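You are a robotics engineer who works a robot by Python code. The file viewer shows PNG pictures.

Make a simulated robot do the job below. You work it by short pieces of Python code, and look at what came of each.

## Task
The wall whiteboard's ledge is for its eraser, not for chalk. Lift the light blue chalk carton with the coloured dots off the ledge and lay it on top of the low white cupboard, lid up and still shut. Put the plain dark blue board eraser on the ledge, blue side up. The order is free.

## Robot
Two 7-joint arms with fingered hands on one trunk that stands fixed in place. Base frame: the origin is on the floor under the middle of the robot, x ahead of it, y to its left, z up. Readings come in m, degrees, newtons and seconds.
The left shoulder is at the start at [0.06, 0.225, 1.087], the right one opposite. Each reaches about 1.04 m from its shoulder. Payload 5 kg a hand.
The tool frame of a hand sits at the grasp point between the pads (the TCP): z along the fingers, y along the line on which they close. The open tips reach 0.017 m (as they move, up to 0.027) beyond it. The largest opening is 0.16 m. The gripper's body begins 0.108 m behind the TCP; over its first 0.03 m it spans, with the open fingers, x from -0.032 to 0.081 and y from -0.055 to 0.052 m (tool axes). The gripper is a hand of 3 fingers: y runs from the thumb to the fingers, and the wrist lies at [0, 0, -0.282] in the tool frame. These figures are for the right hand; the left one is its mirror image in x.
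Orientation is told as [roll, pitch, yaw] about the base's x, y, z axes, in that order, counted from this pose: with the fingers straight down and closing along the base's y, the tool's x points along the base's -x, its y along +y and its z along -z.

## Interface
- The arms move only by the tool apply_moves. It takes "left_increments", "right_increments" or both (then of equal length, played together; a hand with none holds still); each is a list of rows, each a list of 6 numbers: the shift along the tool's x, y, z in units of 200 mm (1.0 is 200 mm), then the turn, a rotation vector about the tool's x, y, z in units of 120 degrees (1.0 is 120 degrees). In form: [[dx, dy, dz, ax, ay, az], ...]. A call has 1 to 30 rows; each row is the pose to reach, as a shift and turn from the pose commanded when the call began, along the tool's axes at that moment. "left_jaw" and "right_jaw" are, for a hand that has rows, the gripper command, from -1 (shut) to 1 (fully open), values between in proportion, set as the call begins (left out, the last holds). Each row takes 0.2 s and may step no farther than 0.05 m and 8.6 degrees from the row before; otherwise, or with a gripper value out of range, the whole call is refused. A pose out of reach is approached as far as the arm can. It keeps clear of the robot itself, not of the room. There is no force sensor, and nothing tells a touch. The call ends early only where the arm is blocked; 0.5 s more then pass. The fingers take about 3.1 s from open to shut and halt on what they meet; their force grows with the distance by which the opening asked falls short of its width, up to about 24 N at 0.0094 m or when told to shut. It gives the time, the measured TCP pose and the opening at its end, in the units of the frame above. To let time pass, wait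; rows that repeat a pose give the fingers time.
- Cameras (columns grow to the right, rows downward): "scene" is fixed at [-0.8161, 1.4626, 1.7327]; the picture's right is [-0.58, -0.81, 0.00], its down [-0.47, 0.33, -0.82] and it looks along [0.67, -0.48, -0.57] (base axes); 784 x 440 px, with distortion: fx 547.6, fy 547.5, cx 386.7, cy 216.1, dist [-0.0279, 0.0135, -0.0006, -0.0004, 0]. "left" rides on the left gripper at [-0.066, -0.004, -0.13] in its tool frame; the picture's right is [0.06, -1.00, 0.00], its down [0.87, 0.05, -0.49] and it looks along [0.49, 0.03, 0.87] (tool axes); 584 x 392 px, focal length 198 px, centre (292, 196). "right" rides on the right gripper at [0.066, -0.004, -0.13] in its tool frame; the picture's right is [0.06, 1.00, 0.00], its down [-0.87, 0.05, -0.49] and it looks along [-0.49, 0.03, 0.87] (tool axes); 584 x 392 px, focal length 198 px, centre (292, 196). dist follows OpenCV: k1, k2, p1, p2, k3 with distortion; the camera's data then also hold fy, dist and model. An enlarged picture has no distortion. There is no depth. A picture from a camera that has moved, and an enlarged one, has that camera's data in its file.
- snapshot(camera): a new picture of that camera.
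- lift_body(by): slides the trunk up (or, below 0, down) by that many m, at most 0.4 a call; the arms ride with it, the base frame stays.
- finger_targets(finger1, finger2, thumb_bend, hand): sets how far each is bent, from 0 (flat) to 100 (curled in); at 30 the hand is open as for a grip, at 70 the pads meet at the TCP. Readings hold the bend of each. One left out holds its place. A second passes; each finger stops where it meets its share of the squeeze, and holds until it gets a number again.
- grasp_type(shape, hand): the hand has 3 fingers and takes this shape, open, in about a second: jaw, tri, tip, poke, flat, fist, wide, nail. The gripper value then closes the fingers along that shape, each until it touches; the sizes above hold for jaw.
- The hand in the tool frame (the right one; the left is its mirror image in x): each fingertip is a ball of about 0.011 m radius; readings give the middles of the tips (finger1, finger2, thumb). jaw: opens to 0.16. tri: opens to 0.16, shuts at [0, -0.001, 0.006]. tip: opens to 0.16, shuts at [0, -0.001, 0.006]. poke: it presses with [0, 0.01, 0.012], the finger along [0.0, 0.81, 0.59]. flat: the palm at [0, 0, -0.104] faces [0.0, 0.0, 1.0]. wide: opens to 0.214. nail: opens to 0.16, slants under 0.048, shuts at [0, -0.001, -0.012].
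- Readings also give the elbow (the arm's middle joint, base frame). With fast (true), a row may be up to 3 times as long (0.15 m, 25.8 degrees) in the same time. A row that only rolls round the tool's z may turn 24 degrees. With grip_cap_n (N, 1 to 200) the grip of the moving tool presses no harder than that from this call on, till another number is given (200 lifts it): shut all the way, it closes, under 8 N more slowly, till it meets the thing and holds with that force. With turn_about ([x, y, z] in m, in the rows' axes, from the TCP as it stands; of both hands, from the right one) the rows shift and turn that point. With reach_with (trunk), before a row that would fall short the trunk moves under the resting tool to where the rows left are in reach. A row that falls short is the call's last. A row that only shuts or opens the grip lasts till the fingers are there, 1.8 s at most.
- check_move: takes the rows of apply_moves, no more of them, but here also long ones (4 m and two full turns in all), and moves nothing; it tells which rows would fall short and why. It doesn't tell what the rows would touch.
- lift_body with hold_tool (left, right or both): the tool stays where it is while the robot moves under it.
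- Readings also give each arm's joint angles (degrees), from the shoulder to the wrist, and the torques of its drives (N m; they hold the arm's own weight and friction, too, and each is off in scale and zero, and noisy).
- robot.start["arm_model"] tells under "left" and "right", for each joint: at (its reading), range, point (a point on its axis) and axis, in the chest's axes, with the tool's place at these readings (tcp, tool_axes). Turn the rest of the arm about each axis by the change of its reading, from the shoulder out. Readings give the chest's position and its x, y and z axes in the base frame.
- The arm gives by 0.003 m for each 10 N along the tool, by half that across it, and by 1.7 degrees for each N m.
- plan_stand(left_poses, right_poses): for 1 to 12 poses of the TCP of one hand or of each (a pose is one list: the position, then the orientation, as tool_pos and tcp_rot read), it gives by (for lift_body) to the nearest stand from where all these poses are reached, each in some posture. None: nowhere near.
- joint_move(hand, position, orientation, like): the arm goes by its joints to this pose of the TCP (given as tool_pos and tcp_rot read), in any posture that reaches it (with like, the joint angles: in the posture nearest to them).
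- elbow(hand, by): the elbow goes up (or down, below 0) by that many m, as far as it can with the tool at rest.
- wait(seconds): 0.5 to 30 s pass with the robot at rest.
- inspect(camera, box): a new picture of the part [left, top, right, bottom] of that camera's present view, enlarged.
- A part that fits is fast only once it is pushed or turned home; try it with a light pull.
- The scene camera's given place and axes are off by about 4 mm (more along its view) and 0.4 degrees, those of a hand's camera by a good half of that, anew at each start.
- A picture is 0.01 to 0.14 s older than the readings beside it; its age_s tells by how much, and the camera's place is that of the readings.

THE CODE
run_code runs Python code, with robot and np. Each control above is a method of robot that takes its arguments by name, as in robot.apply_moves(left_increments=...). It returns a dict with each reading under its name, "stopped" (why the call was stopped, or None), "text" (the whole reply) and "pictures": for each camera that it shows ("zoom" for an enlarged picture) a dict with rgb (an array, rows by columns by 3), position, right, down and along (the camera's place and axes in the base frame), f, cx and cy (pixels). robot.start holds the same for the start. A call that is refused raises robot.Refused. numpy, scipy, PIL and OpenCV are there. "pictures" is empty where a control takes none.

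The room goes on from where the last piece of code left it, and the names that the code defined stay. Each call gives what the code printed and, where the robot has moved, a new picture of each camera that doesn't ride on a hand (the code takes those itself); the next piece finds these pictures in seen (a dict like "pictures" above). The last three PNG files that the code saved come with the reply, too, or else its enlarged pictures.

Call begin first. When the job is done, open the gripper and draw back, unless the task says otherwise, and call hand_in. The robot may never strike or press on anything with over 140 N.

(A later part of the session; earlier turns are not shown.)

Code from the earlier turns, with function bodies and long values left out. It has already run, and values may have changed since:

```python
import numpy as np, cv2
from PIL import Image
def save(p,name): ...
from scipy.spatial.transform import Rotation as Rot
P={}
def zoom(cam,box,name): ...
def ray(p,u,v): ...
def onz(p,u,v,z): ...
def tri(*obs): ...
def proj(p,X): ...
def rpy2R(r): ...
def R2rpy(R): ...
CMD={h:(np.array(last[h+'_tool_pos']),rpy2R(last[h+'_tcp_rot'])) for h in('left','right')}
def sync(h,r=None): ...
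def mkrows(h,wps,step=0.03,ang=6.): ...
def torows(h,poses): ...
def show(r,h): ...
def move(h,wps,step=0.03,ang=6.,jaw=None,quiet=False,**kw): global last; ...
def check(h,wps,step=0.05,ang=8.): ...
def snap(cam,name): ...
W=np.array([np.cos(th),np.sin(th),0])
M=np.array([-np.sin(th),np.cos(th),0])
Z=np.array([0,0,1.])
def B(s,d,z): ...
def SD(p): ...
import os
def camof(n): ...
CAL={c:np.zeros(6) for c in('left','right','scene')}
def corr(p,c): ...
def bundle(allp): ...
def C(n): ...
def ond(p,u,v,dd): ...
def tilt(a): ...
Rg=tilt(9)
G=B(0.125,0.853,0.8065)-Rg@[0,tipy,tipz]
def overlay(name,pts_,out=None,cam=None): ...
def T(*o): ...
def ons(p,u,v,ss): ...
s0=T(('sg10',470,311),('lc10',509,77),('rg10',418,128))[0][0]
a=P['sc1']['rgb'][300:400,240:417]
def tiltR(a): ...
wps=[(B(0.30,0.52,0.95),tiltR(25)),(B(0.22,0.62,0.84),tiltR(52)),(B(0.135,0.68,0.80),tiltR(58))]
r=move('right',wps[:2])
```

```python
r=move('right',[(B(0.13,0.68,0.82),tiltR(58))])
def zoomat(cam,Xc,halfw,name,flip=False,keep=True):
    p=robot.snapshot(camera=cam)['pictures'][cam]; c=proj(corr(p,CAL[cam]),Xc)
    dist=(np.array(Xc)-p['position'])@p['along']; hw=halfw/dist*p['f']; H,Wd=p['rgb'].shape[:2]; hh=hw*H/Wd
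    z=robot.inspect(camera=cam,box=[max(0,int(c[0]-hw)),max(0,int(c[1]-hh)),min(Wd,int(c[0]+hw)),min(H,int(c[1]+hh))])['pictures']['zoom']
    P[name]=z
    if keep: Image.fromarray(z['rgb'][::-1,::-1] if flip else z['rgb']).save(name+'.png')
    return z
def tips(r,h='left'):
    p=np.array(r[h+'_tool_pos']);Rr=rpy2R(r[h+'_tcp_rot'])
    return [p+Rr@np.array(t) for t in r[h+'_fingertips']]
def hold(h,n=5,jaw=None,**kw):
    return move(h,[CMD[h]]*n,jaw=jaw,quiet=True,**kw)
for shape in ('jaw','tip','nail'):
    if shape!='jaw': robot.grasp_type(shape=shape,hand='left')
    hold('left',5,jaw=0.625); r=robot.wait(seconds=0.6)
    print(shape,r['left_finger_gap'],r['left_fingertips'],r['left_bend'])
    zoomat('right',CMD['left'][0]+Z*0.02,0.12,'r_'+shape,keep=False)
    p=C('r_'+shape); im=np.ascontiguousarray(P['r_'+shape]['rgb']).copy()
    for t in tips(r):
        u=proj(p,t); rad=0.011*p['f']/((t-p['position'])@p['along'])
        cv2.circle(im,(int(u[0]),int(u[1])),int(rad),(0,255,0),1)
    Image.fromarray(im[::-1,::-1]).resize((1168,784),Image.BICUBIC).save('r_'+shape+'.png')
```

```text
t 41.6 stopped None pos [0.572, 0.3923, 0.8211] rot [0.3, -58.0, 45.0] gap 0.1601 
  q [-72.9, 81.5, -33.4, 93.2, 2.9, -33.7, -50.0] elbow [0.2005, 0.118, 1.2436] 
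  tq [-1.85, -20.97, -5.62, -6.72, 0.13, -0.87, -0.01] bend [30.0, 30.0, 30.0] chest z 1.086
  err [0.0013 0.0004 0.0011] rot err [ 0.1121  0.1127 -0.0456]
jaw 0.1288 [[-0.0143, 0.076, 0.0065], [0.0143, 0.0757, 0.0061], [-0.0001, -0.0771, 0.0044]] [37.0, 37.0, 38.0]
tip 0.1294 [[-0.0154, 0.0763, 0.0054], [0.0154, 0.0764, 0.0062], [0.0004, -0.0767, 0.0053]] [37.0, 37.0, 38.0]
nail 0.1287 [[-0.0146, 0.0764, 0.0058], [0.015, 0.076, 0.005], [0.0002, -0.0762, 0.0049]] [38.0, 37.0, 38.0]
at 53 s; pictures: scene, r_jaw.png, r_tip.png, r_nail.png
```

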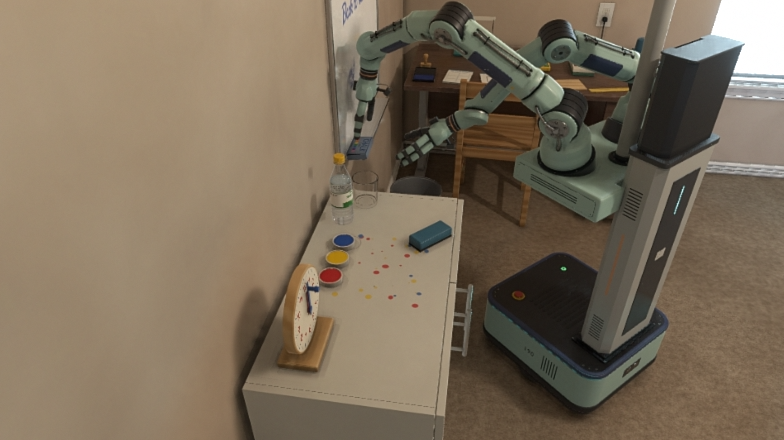

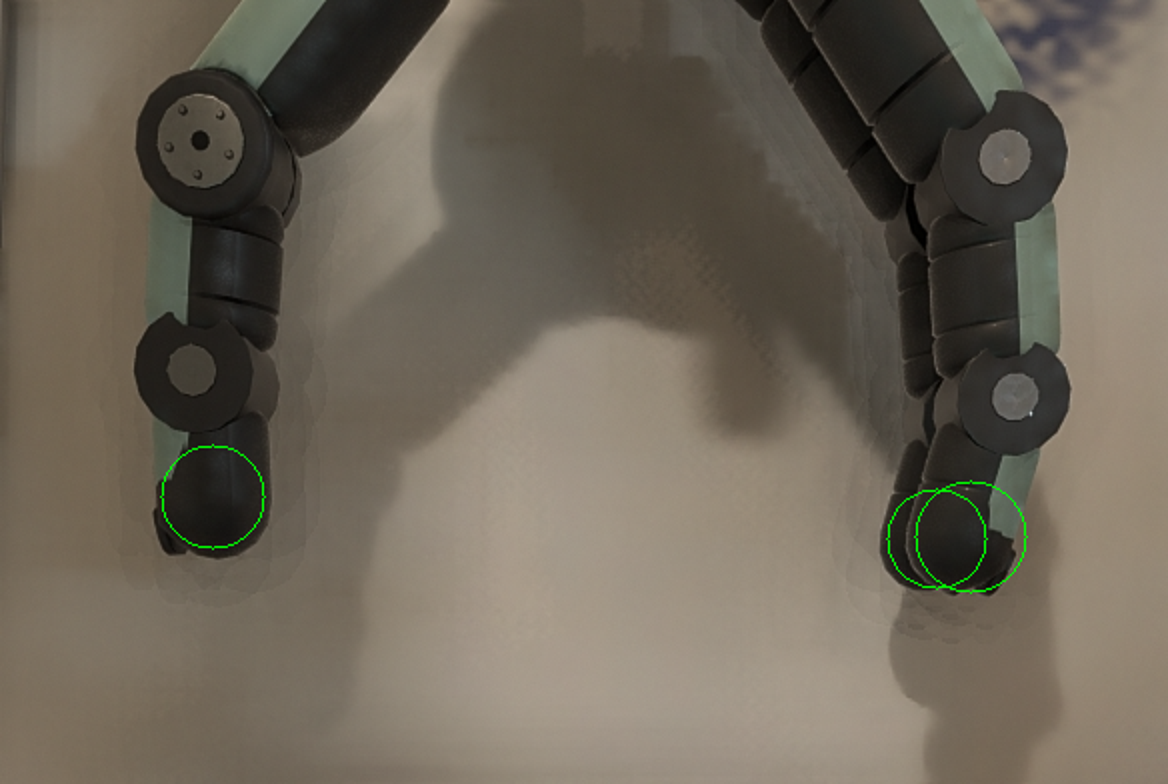

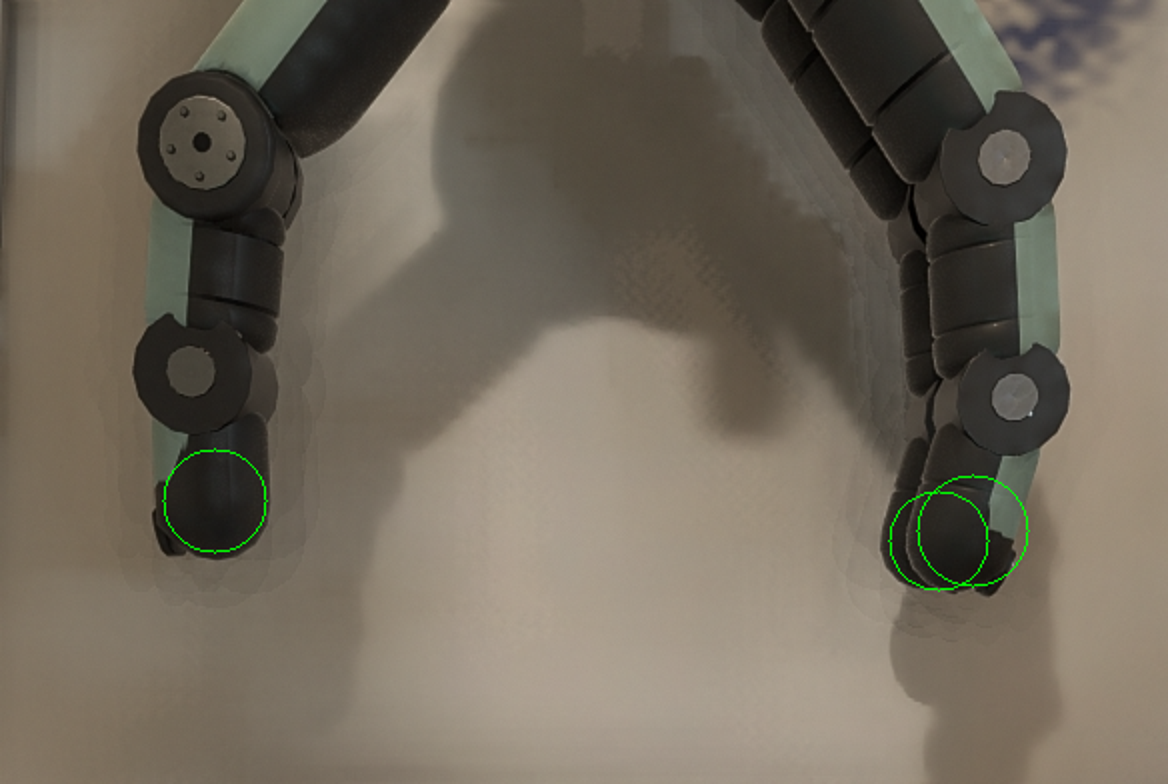

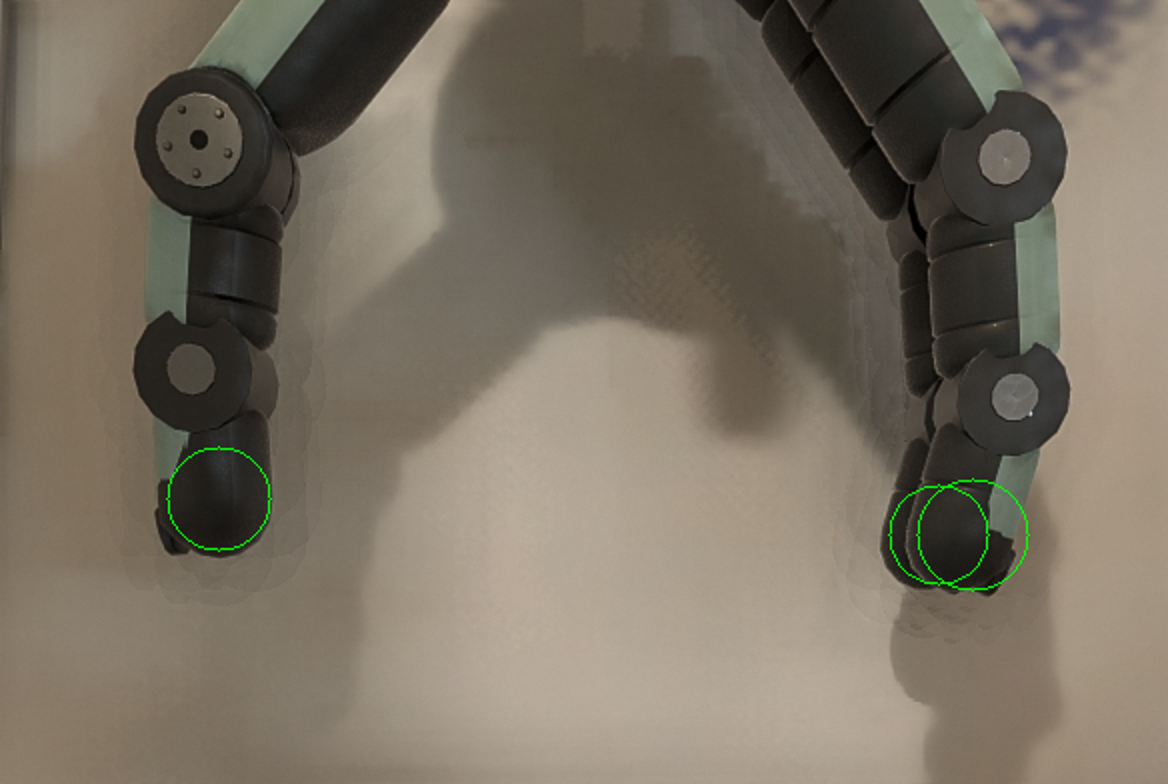

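```python
snap('left','L12')
a=np.concatenate([P['L8']['rgb'][100:300],P['L12']['rgb'][100:300]],0)
Image.fromarray(a).resize((1168,800),Image.BICUBIC).save('cmp.png')
os.remove('L12.png')
zoomat('right',B(0.125,0.815,0.81),0.085,'rf1',flip=True)
zoomat('right',B(0.07,0.815,0.81),0.04,'rf2',flip=True)
r=robot.grasp_type(shape='jaw',hand='left'); show(r,'left')
```

```text
t 53.4 stopped None pos [0.6803, 0.5051, 0.9011] rot [0.0, 9.1, -134.5] gap 0.1592 
  q [25.3, 39.9, 10.5, 75.2, -54.4, 65.1, -62.8] elbow [0.3205, 0.4321, 1.3109] 
  tq [-8.09, -24.68, 3.71, -7.81, 0.04, -0.1, -0.13] bend [30.0, 30.0, 31.0] chest z 1.086
at 53 s; pictures: scene, cmp.png, rf1.png, rf2.png
```

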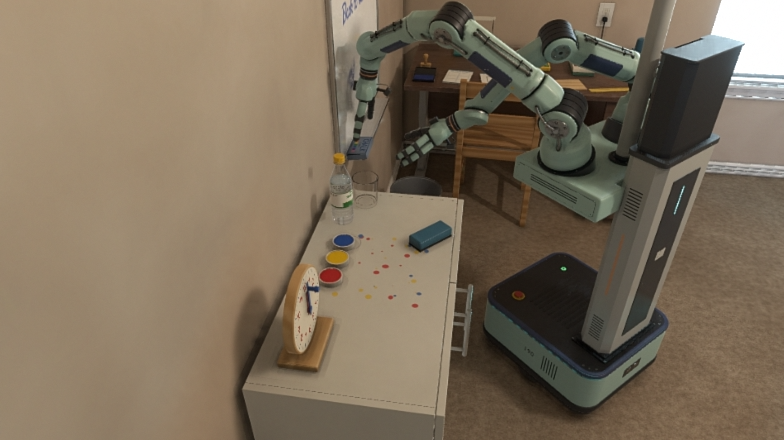

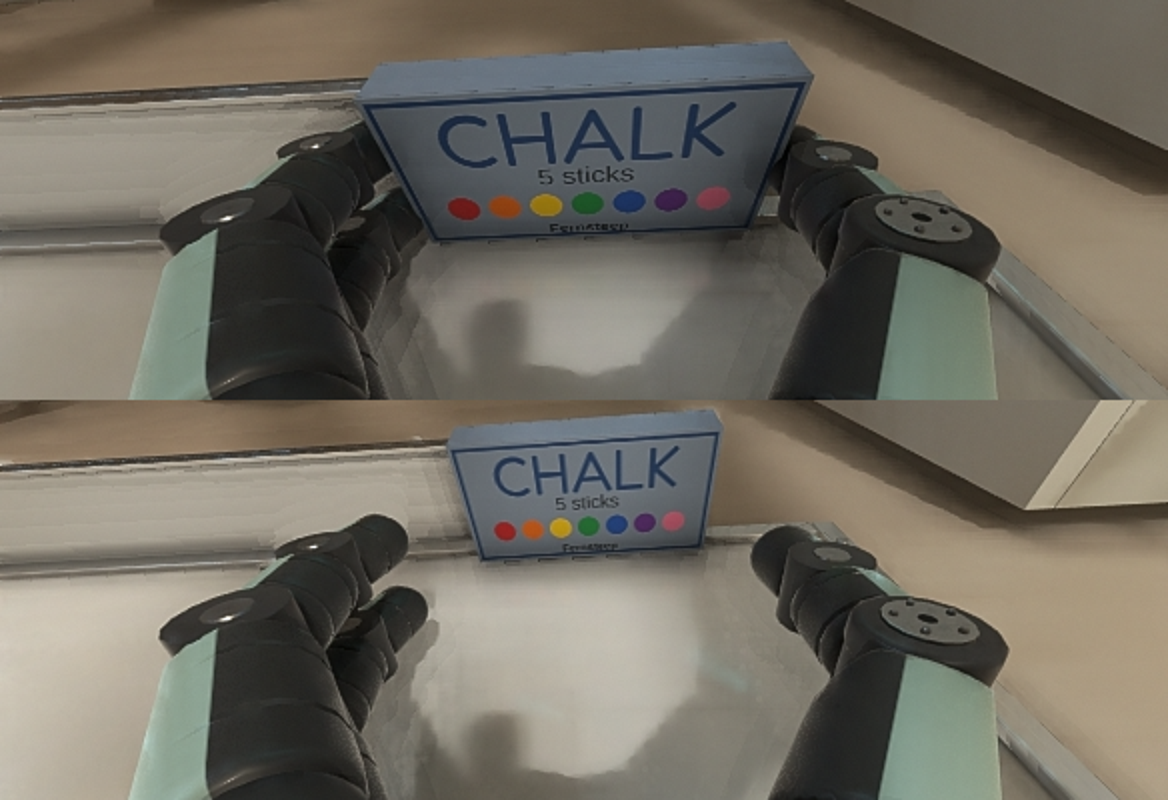

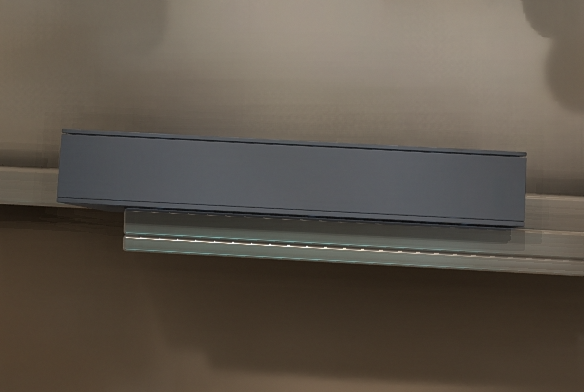

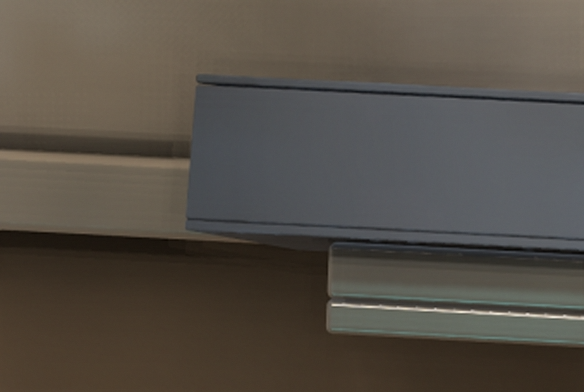

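```python
zoom('scene',[343,134,379,162],'sg12')
def roll(Rm,a):  # + : thumb end (near end) goes lower
    return Rot.from_rotvec(np.radians(-a)*M).as_matrix()@Rm
Rp=roll(tilt(16),12)
thumb=np.array([0,-0.092,0.005])
print('thumb',SD(Rp@thumb),'finger',SD(Rp@[-0.015,0.091,0.006]))
def lidz(d): return 0.8212-0.1477*(d-0.8139)
tp=B(0.115,0.860,lidz(0.86)+0.0111)
Gp=tp-Rp@thumb; print(SD(Gp))
for q in ([0.047,0,-0.12],[0.053,0,-0.28],[0.026,0.091,0.006],[0.035,0.08,-0.05],[-0.081,0,-0.13]): print(q,SD(Gp+Rp@q))
check('left',[(Gp+Z*0.06-M*0.01,Rp),(Gp,Rp)])
```

```text
sg12 (443, 784, 3) {'position': array([-0.8161,  1.4626,  1.7327]), 'right': array([-0.5804, -0.8144,  0.    ]), 'down': array([-0.4665,  0.3324, -0.8197]), 'along': array([ 0.6675, -0.4757, -0.5728]), 'f': 8491.2, 'cx': 790.3, 'cy': 1278.1, 'age_s': 0.027}
thumb [-0.089   0.0014 -0.0238] finger [ 0.0911 -0.0128  0.0092]
[0.204  0.8586 0.8493]
[0.047, 0, -0.12] [0.1773 0.8707 0.9748]
[0.053, 0, -0.28] [0.145  0.8324 1.1269]
[0.026, 0.091, 0.006] [0.2927 0.8853 0.8696]
[0.035, 0.08, -0.05] [0.2702 0.8785 0.9224]
[-0.081, 0, -0.13] [0.1827 0.7449 0.9497]
every row is in reach
left fingertips at the last pose, as now bent (base frame): [[0.805, 0.393, 0.857], [0.823, 0.416, 0.866], [0.688, 0.529, 0.825]]
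at 53 s; pictures: scene, sg12.png
```

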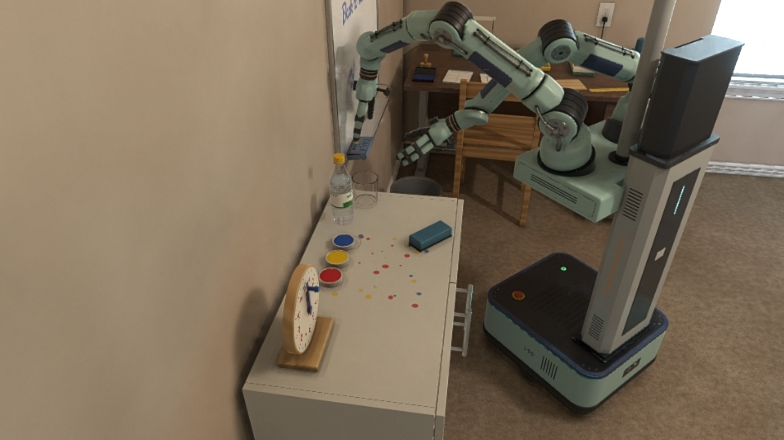

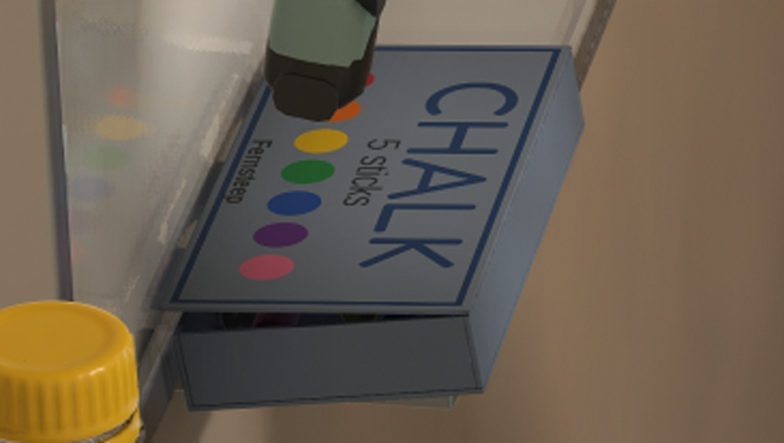

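```python
tp=B(0.12,0.853,lidz(0.853)+0.0111); Gp=tp-Rp@thumb
r=move('left',[(Gp+Z*0.05-M*0.012,Rp)],step=0.02,ang=4)
r=move('left',[(Gp+Z*0.010-M*0.001,Rp)],step=0.008)
print([SD(t) for t in tips(r)])
zoom('scene',[343,134,379,162],'sg13')
r=move('left',[(Gp+Z*0.001,Rp)],step=0.002)
print([SD(t) for t in tips(r)])
zoom('scene',[343,134,379,162],'sg14')
zoomat('right',B(0.125,0.84,0.82),0.085,'rf3',flip=True);
```

```text
t 54.8 stopped None pos [0.7394, 0.4492, 0.8993] rot [12.3, 15.6, -131.2] gap 0.1597 
  q [25.8, 39.9, 15.6, 80.8, -53.6, 47.7, -47.7] elbow [0.3244, 0.4293, 1.3163] 
  tq [-7.62, -25.17, 4.52, -7.43, 0.13, -0.52, -0.06] bend [30.0, 30.0, 28.0] chest z 1.086
  err [ 0.0003 -0.0006 -0.0011] rot err [0.0761 0.1494 0.1336]
t 56.4 stopped None pos [0.7475, 0.458, 0.8599] rot [12.4, 15.5, -131.2] gap 0.1597 
  q [26.7, 44.0, 14.6, 79.1, -53.7, 44.2, -46.9] elbow [0.3408, 0.435, 1.2925] 
  tq [-8.24, -25.42, 4.16, -7.01, 0.04, -0.57, -0.05] bend [30.0, 30.0, 28.0] chest z 1.086
  err [ 0.0006  0.0004 -0.0005] rot err [-0.0626  0.1429  0.1066]
[array([0.3001, 0.8386, 0.8684]), array([0.2968, 0.867 , 0.8768]), array([0.1209, 0.8525, 0.8364])]
sg13 (443, 784, 3) {'position': array([-0.8161,  1.4626,  1.7327]), 'right': array([-0.5804, -0.8144,  0.    ]), 'down': array([-0.4665,  0.3324, -0.8197]), 'along': array([ 0.6675, -0.4757, -0.5728]), 'f': 8491.2, 'cx': 790.3, 'cy': 1278.1, 'age_s': 0.015}
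t 57.9 stopped None pos [0.748, 0.4578, 0.854] rot [11.7, 15.7, -131.5] gap 0.1594 
  q [26.1, 44.7, 13.9, 78.6, -54.2, 44.2, -46.5] elbow [0.3435, 0.4337, 1.2847] 
  tq [-7.37, -22.12, 3.15, -6.09, 0.3, 0.04, 0.02] bend [30.0, 30.0, 30.0] chest z 1.086
  err [ 0.0004 -0.0005  0.0026] rot err [ 0.5335  0.5164 -0.0042]
[array([0.3007, 0.8386, 0.8613]), array([0.2976, 0.867 , 0.8699]), array([0.1191, 0.8527, 0.8312])]
sg14 (443, 784, 3) {'position': array([-0.8161,  1.4626,  1.7327]), 'right': array([-0.5804, -0.8144,  0.    ]), 'down': array([-0.4665,  0.3324, -0.8197]), 'along': array([ 0.6675, -0.4757, -0.5728]), 'f': 8491.2, 'cx': 790.3, 'cy': 1278.1, 'age_s': 0.026}
at 58 s; pictures: scene, sg13.png, sg14.png, rf3.png
```

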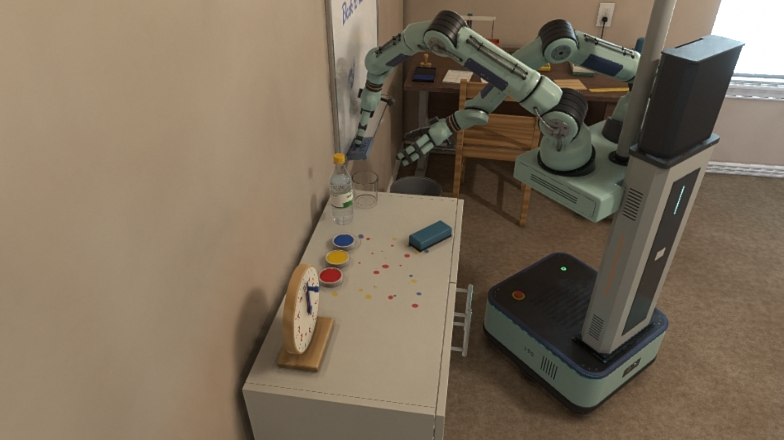

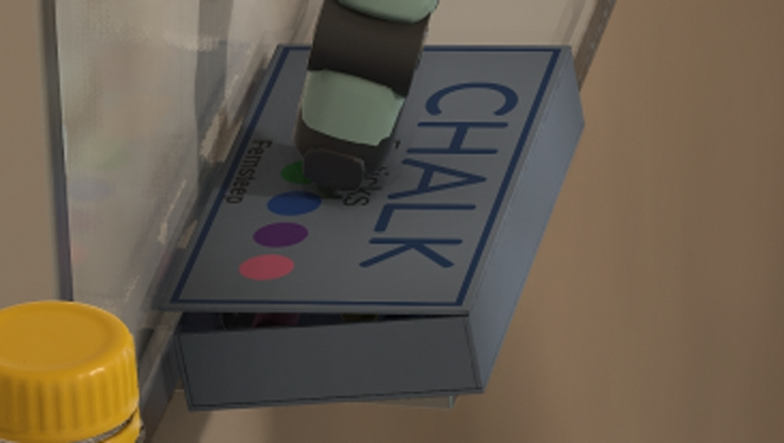

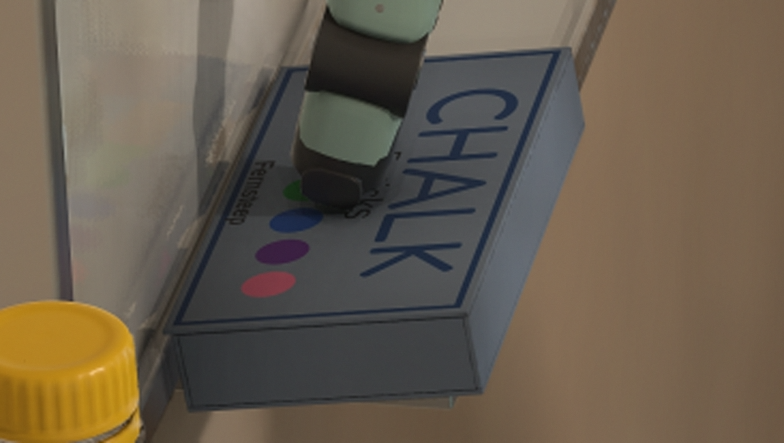

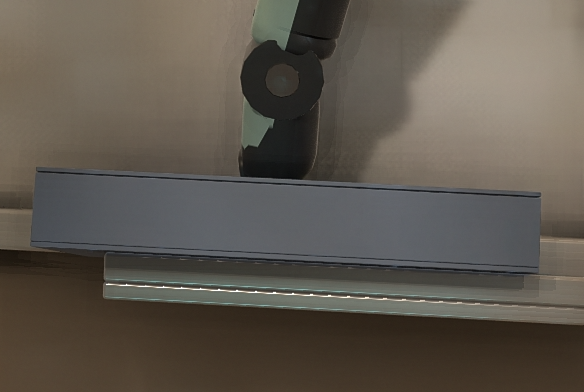

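```python
r=move('left',[(Gp+Z*0.012-M*0.001,Rp)],step=0.004)
r=move('left',[(Gp+Z*0.05-M*0.012,Rp),(G-Rg[:,2]*0.07,Rg)],step=0.02,ang=4)
zoom('scene',[343,134,379,162],'sg15')
zoom('left',[200,90,390,217],'lc15')
zoomat('right',B(0.125,0.84,0.82),0.085,'rf4',flip=True);
```

```text
t 58.8 stopped None pos [0.7471, 0.4579, 0.8617] rot [12.3, 15.5, -131.2] gap 0.1601 
  q [26.5, 43.7, 14.4, 79.2, -53.6, 44.3, -47.0] elbow [0.3377, 0.4329, 1.2904] 
  tq [-7.84, -25.06, 4.59, -7.05, 0.17, -0.39, -0.17] bend [30.0, 30.0, 30.0] chest z 1.086
  err [ 0.0002  0.0003 -0.0007] rot err [0.0009 0.2154 0.1335]
t 60.7 stopped None pos [0.6798, 0.5084, 0.882] rot [0.1, 8.9, -134.6] gap 0.1601 
  q [26.4, 41.4, 11.1, 75.4, -54.9, 63.4, -61.8] elbow [0.3264, 0.436, 1.3027] 
  tq [-8.5, -24.92, 3.52, -8.08, -0.06, 0.02, -0.05] bend [30.0, 30.0, 29.0] chest z 1.086
  err [-0.0013 -0.0009  0.0002] rot err [-0.1406  0.      0.0844]
sg15 (443, 784, 3) {'position': array([-0.8161,  1.4626,  1.7327]), 'right': array([-0.5804, -0.8144,  0.    ]), 'down': array([-0.4665,  0.3324, -0.8197]), 'along': array([ 0.6675, -0.4757, -0.5728]), 'f': 8491.2, 'cx': 790.3, 'cy': 1278.1, 'age_s': 0.015}
lc15 (392, 584, 3) {'position': array([0.6177, 0.4515, 1.0004]), 'right': array([-0.6669,  0.7452,  0.0086]), 'down': array([0.5884, 0.5194, 0.6197]), 'along': array([ 0.4573,  0.4184, -0.7847]), 'f': 609.1, 'cx': 282.8, 'cy': 326.6, 'age_s': 0.035}
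at 61 s; pictures: scene, sg15.png, lc15.png, rf4.png
```

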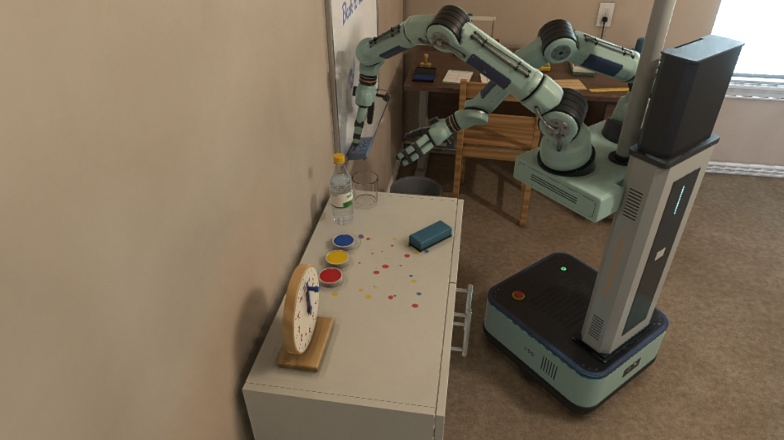

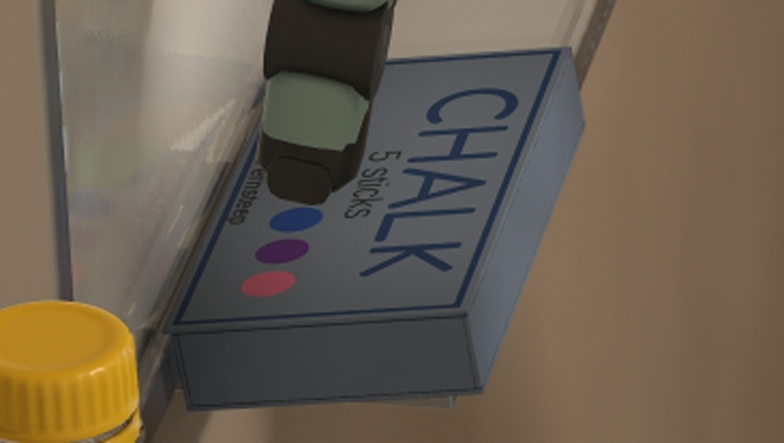

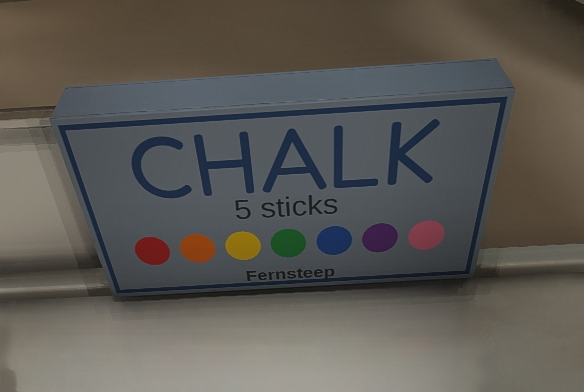

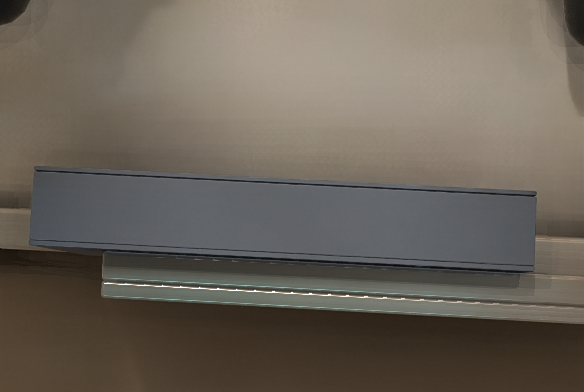

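```python
Rg2=roll(tilt(7.5),3.0)
f_room=np.array([-0.015,0.075,0.0065]); f_wall=np.array([0.015,0.075,0.0065]); thb=np.array([0,-0.078,0.0047])
mid=((f_room+f_wall)/2+thb)/2
G2=B(0.125,0.852,0)-Rg2@mid; G2[2]=0.8045-(Rg2@f_room)[2]
for q in (f_room,f_wall,thb,[0.047,0,-0.13],[0.053,0,-0.28]): print(SD(G2+Rg2@q))
r=move('left',[(G2+Z*0.04-M*0.005,Rg2)],step=0.012,ang=3)
r=move('left',[(G2+Z*0.008-M*0.001,Rg2)],step=0.008)
r=move('left',[(G2,Rg2)],step=0.002)
print([SD(t) for t in tips(r)])
zoom('scene',[343,134,379,162],'sg16')
zoomat('right',B(0.125,0.85,0.82),0.125,'rf5',flip=True);
snap('left','L13');
```

```text
[0.2015 0.8372 0.8045]
[0.2013 0.867  0.8084]
[0.0486 0.8519 0.8002]
[0.1191 0.8809 0.9438]
[0.1113 0.8673 1.0931]
t 61.7 stopped None pos [0.6852, 0.5128, 0.8483] rot [3.2, 7.8, -134.1] gap 0.1601 
  q [29.6, 44.2, 12.6, 74.5, -52.2, 59.5, -62.8] elbow [0.3287, 0.4498, 1.2837] 
  tq [-8.21, -25.34, 3.94, -7.32, 0.18, -0.22, -0.08] bend [30.0, 30.0, 29.0] chest z 1.086
  err [ 0.0002  0.     -0.0007] rot err [ 0.1021 -0.3401  0.1821]
t 63.1 stopped None pos [0.6893, 0.5143, 0.8168] rot [3.0, 7.7, -134.1] gap 0.1601 
  q [30.0, 47.2, 11.9, 73.8, -52.2, 56.6, -61.5] elbow [0.3416, 0.453, 1.265] 
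  tq [-8.2, -26.3, 3.88, -6.82, 0.13, -0.22, -0.09] bend [30.0, 30.0, 29.0] chest z 1.086
  err [ 0.0015 -0.0013 -0.0002] rot err [ 0.1686 -0.1283  0.2086]
t 64.4 stopped None pos [0.6879, 0.5159, 0.8084] rot [3.1, 7.8, -134.2] gap 0.1601 
  q [30.2, 48.0, 11.8, 73.4, -52.2, 55.9, -61.3] elbow [0.3429, 0.4547, 1.2599] 
  tq [-8.0, -25.99, 3.7, -7.39, 0.1, -0.21, -0.06] bend [30.0, 30.0, 29.0] chest z 1.086
  err [-0.0006 -0.0004 -0.0006] rot err [ 0.171  -0.2692  0.0954]
[array([0.2171, 0.8364, 0.8047]), array([0.2154, 0.8657, 0.8094]), array([0.0343, 0.8504, 0.7989])]
sg16 (443, 784, 3) {'position': array([-0.8161,  1.4626,  1.7327]), 'right': array([-0.5804, -0.8144,  0.    ]), 'down': array([-0.4665,  0.3324, -0.8197]), 'along': array([ 0.6675, -0.4757, -0.5728]), 'f': 8491.2, 'cx': 790.3, 'cy': 1278.1, 'age_s': 0.017}
at 64 s; pictures: scene, sg16.png, rf5.png, L13.png
```

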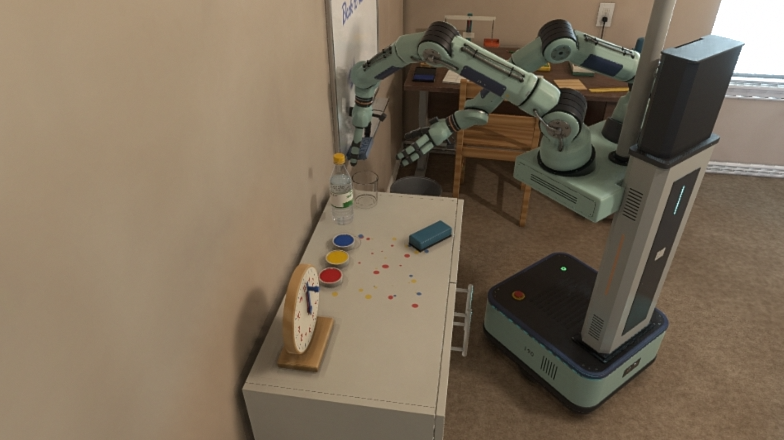

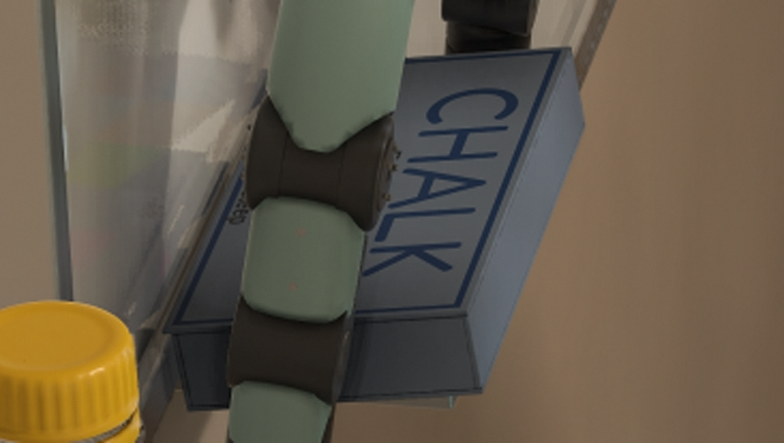

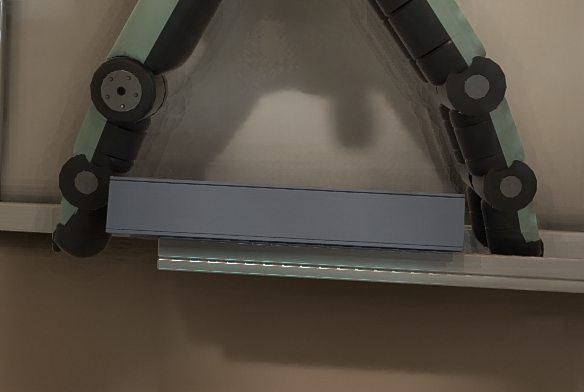

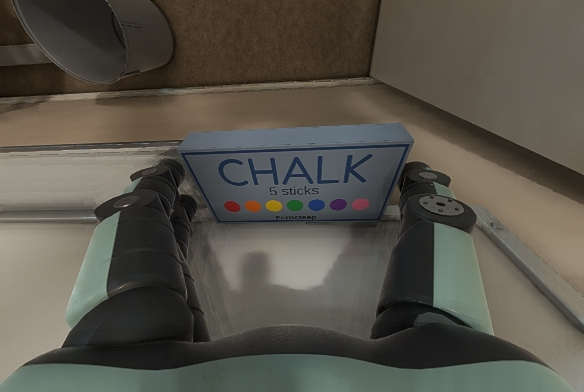

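```python
def brief(r,h='left'):
    e=np.array(r[h+'_tool_pos'])-CMD[h][0]
    print('z',r[h+'_tool_pos'][2],'err',SD(e),'gap',r[h+'_finger_gap'],'tq',r[h+'_joint torques'][1],r[h+'_joint torques'][3],r[h+'_joint torques'][5],'tips',[SD(t).round(4).tolist() for t in tips(r,h)])
r=hold('left',4,jaw=0.80); brief(r)
for dz in (0.001,0.002,0.003):
    r=move('left',[(G2-Z*dz,Rg2)]*2,quiet=True); brief(r)
    if r['left_joint torques'][1]>-24.3: break
zoomat('right',B(0.125,0.85,0.82),0.11,'rf6',flip=True);
```

```text
z 0.8085 err [-0.0001 -0.0006 -0.0005] gap 0.1423 tq -25.72 -7.05 -0.09 tips [[0.209, 0.8368, 0.8046], [0.2077, 0.8664, 0.8091], [0.042, 0.8509, 0.7989]]
z 0.8082 err [-0.0001 -0.0006  0.0002] gap 0.1423 tq -25.84 -7.37 -0.12 tips [[0.2089, 0.8368, 0.8043], [0.2076, 0.8665, 0.8088], [0.042, 0.851, 0.7986]]
z 0.8062 err [-0.      0.0013 -0.0008] gap 0.1425 tq -25.72 -6.56 -0.06 tips [[0.209, 0.8389, 0.8024], [0.2077, 0.8685, 0.8069], [0.0421, 0.8528, 0.7964]]
z 0.806 err [-0.0002  0.0013  0.    ] gap 0.144 tq -24.99 -6.07 -0.23 tips [[0.2089, 0.8389, 0.8027], [0.2075, 0.8686, 0.8071], [0.042, 0.8527, 0.7958]]
at 68 s; pictures: scene, rf6.png
```

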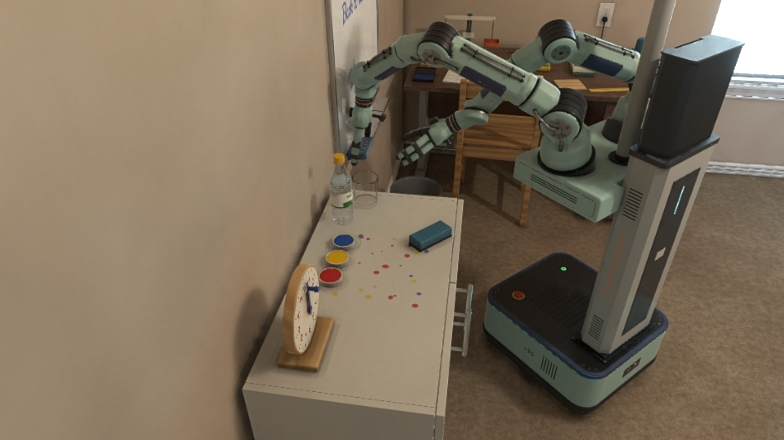

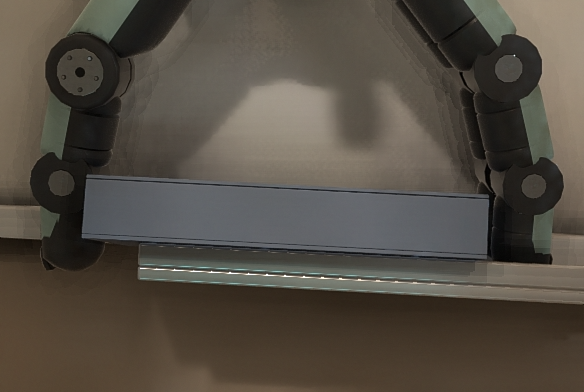

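```python
G3=G2-Z*0.001
r=move('left',[(G3,Rg2)]*2,quiet=True); brief(r)
r=hold('left',8,jaw=-1,grip_cap_n=4); brief(r)
r=robot.wait(seconds=0.6); brief(r)
zoom('scene',[343,134,379,162],'sg17')
zoomat('right',B(0.125,0.85,0.82),0.11,'rf7',flip=True);
snap('left','L14');
```

```text
z 0.8067 err [-0.0003  0.0013 -0.0013] gap 0.1437 tq -25.63 -7.16 0.07 tips [[0.2094, 0.8389, 0.8022], [0.2075, 0.8683, 0.807], [0.0418, 0.8528, 0.7972]]
z 0.8064 err [-0.0004  0.     -0.0016] gap 0.1281 tq -24.7 -6.52 -0.06 tips [[0.2, 0.8375, 0.8027], [0.1998, 0.8673, 0.8057], [0.046, 0.8521, 0.7965]]
z 0.8064 err [-0.0003  0.     -0.0016] gap 0.1283 tq -24.68 -6.54 -0.07 tips [[0.2002, 0.8375, 0.8027], [0.2, 0.8673, 0.8057], [0.0462, 0.8521, 0.7965]]
sg17 (443, 784, 3) {'position': array([-0.8161,  1.4626,  1.7327]), 'right': array([-0.5804, -0.8144,  0.    ]), 'down': array([-0.4665,  0.3324, -0.8197]), 'along': array([ 0.6675, -0.4757, -0.5728]), 'f': 8491.2, 'cx': 790.3, 'cy': 1278.1, 'age_s': 0.023}
at 71 s; pictures: scene, sg17.png, rf7.png, L14.png
```

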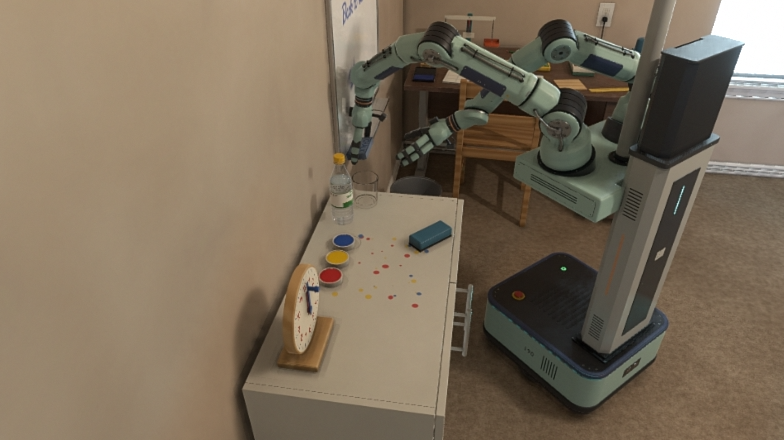

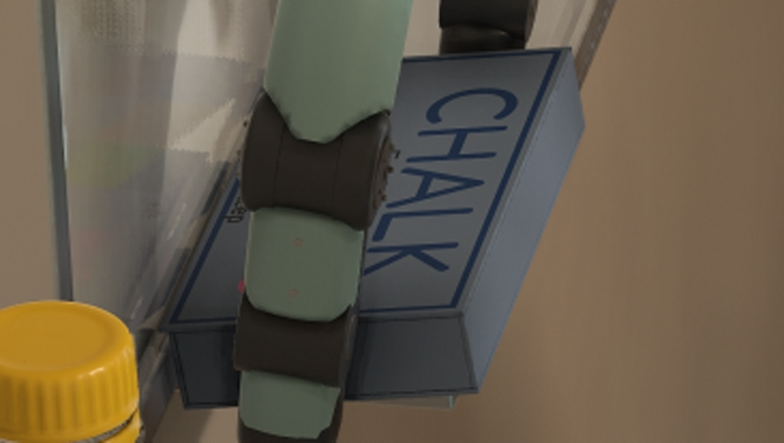

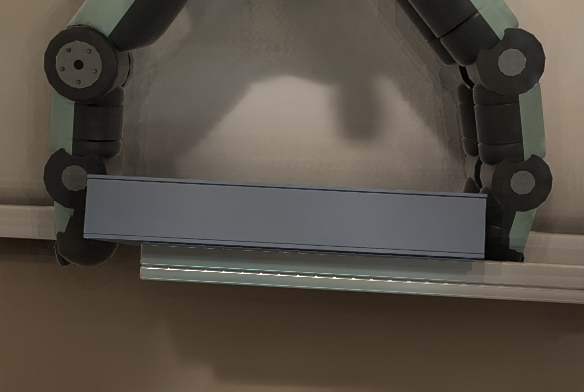

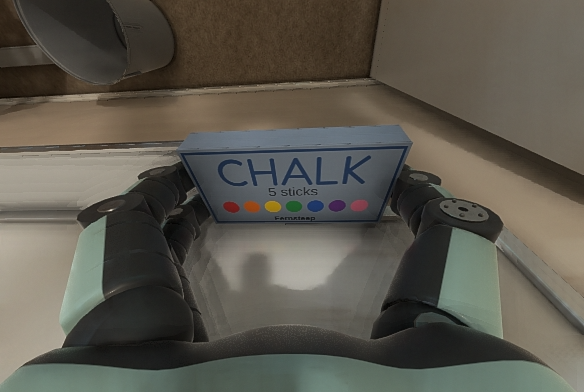

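```python
up=Z*0.99-M*0.15
ims=[]
for dz in (0.003,0.006):
    r=move('left',[(G3+up*dz,Rg2)]*2,step=0.002,quiet=True); brief(r)
    z=robot.inspect(camera='scene',box=[343,132,379,160])['pictures']['zoom']; ims.append(z['rgb'][:,100:650])
Image.fromarray(np.concatenate(ims,1)).save('steps.png')
zoomat('right',B(0.125,0.85,0.82),0.11,'rf8',flip=True);
```

```text
z 0.8092 err [-0.0008 -0.0001 -0.0017] gap 0.1283 tq -26.01 -7.45 -0.01 tips [[0.1987, 0.8369, 0.8059], [0.1994, 0.8668, 0.8079], [0.0455, 0.8514, 0.7999]]
z 0.8137 err [-0.0008  0.0009 -0.0002] gap 0.1283 tq -26.54 -7.65 -0.01 tips [[0.1987, 0.8374, 0.8104], [0.1994, 0.8673, 0.8124], [0.0455, 0.852, 0.8044]]
at 73 s; pictures: scene, steps.png, rf8.png
```

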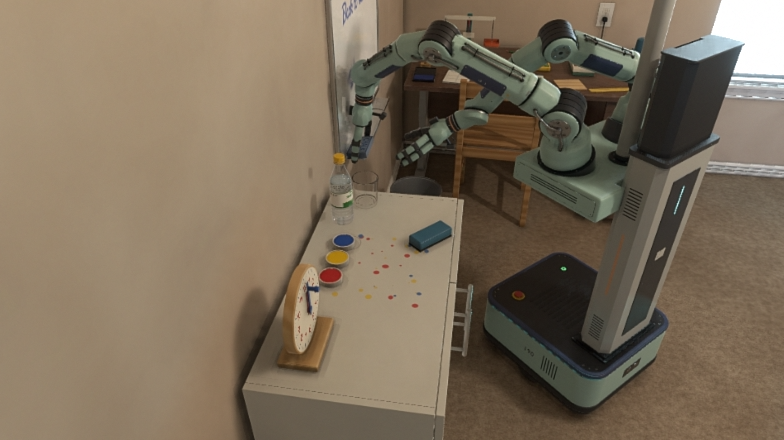

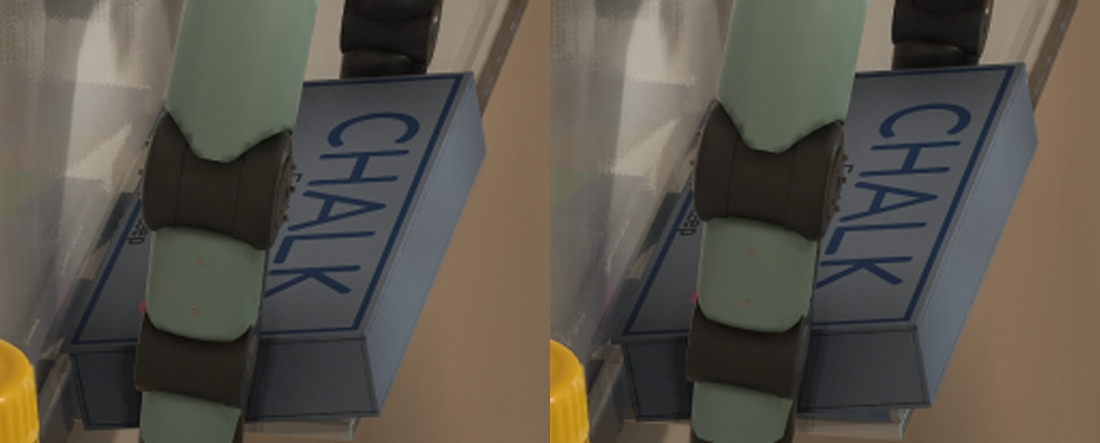

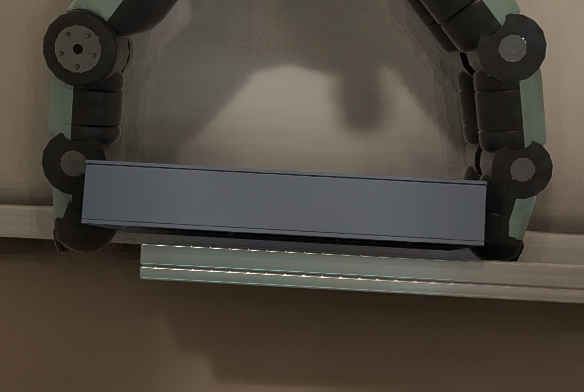

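```python
ims=[]
r=move('left',[(G3+up*0.014,Rg2)]*2,step=0.003,quiet=True); brief(r)
z=robot.inspect(camera='scene',box=[343,132,379,160])['pictures']['zoom']; ims.append(z['rgb'][:,100:650])
a=robot.snapshot(camera='left')['pictures']['left']['rgb']
r=robot.wait(seconds=6); brief(r)
z=robot.inspect(camera='scene',box=[343,132,379,160])['pictures']['zoom']; ims.append(z['rgb'][:,100:650])
b=robot.snapshot(camera='left')['pictures']['left']['rgb']
Image.fromarray(np.concatenate(ims,1)).save('steps.png')
Image.fromarray(np.concatenate([x[110:240,150:440] for x in (P['L14']['rgb'],a,b)],0)).resize((870,1170),Image.BICUBIC).save('cmp.png')
```

```text
z 0.8204 err [ 0.0004  0.0001 -0.0014] gap 0.1283 tq -26.56 -7.46 -0.02 tips [[0.1999, 0.8354, 0.8169], [0.2006, 0.8653, 0.8191], [0.0467, 0.85, 0.8112]]
z 0.8208 err [ 0.      0.0004 -0.001 ] gap 0.1283 tq -26.34 -7.46 -0.15 tips [[0.1995, 0.8357, 0.8173], [0.2002, 0.8656, 0.8194], [0.0464, 0.8503, 0.8116]]
at 80 s; pictures: scene, steps.png, cmp.png
```

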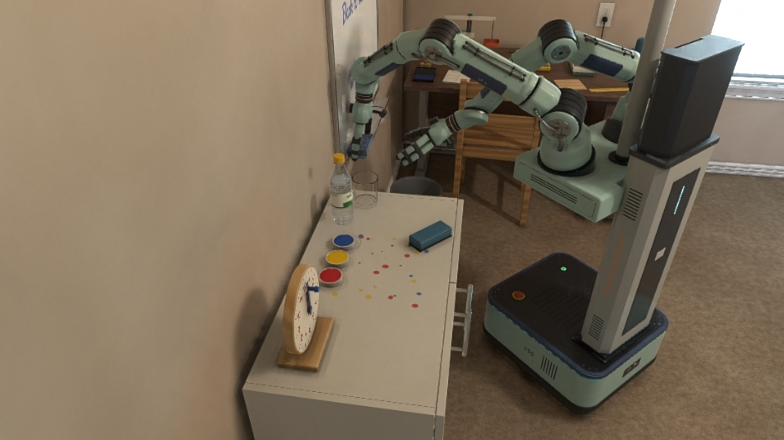

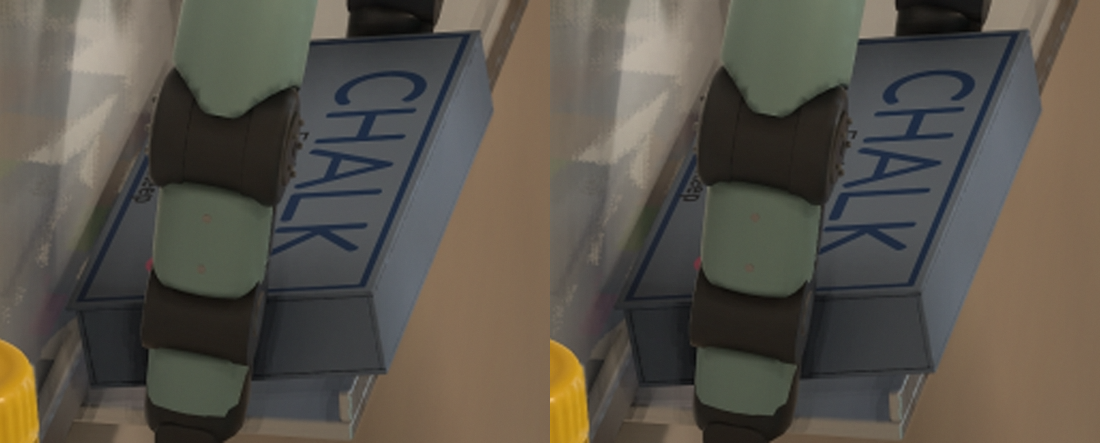

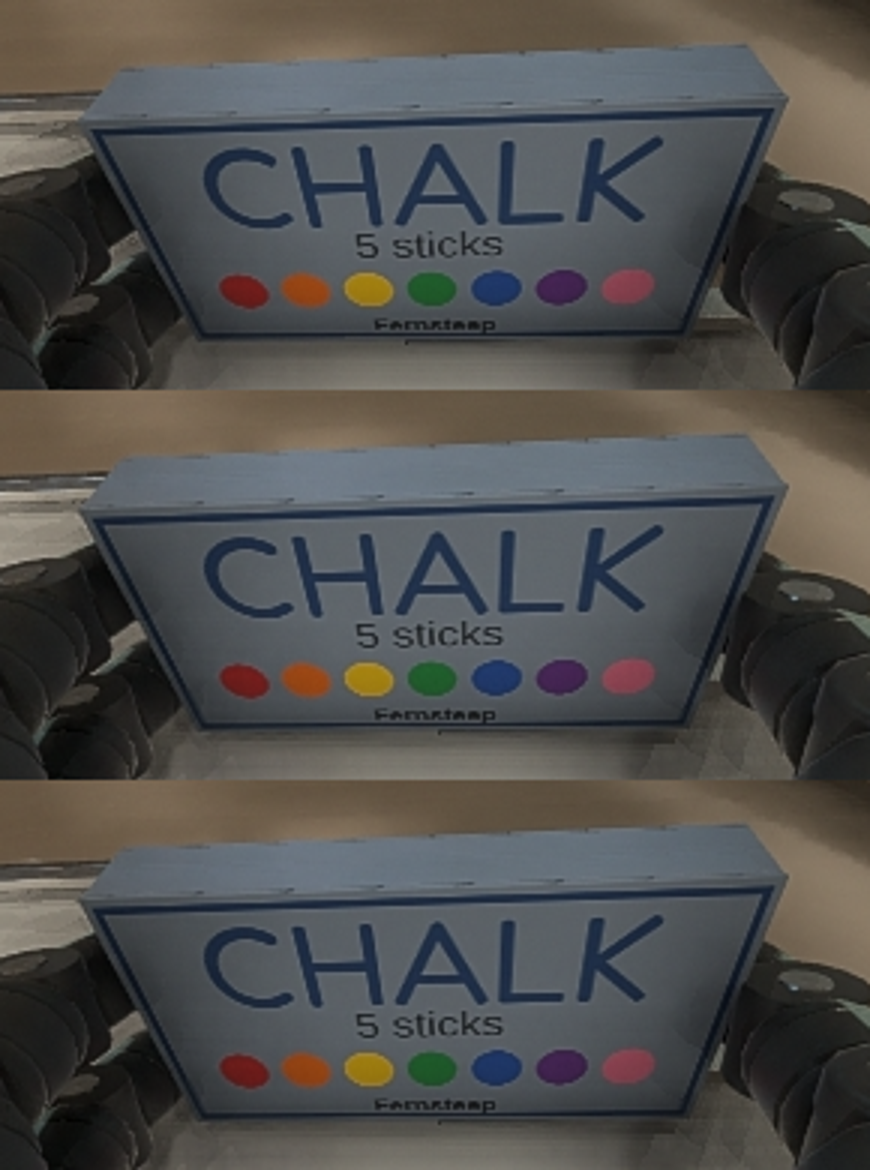

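```python
r=move('right',[(B(0.22,0.60,0.84),tiltR(54)),(B(0.40,0.50,0.90),tiltR(45))],step=0.025,ang=4)
r=move('left',[(G3+up*0.04,Rg2)],step=0.006,quiet=True)
r=move('left',[(B(0.12,0.80,0.885),Rg2),(B(0.10,0.70,0.90),Rg2)],step=0.012)
b=snap('left','L15')
zoomat('scene',CMD['left'][0],0.13,'sg18');
```

```text
t 83.5 stopped None pos [0.6377, 0.0723, 0.9007] rot [-0.2, -45.4, 45.6] gap 0.1601 
  q [-47.4, 48.6, -36.2, 116.9, -48.8, -33.0, -41.4] elbow [0.2947, -0.0996, 1.3907] 
  tq [-3.75, -14.92, 0.0, -6.55, 0.28, -0.41, -0.01] bend [30.0, 30.0, 30.0] chest z 1.0866
  err [ 0.0017 -0.0017  0.0007] rot err [ 0.1862 -0.381   0.1581]
t 88.0 stopped None pos [0.5639, 0.4262, 0.9007] rot [3.0, 7.3, -134.3] gap 0.1283 
  q [27.6, 24.0, 13.3, 107.4, -52.6, 48.8, -46.0] elbow [0.2399, 0.4238, 1.3899] 
  tq [-6.02, -19.16, 3.77, -7.14, 0.14, -0.01, -0.16] bend [39.0, 38.0, 37.0] chest z 1.0866
  err [ 0.0004 -0.001   0.0007] rot err [-0.1178  0.1508  0.0086]
at 88 s; pictures: scene, L15.png, sg18.png
```

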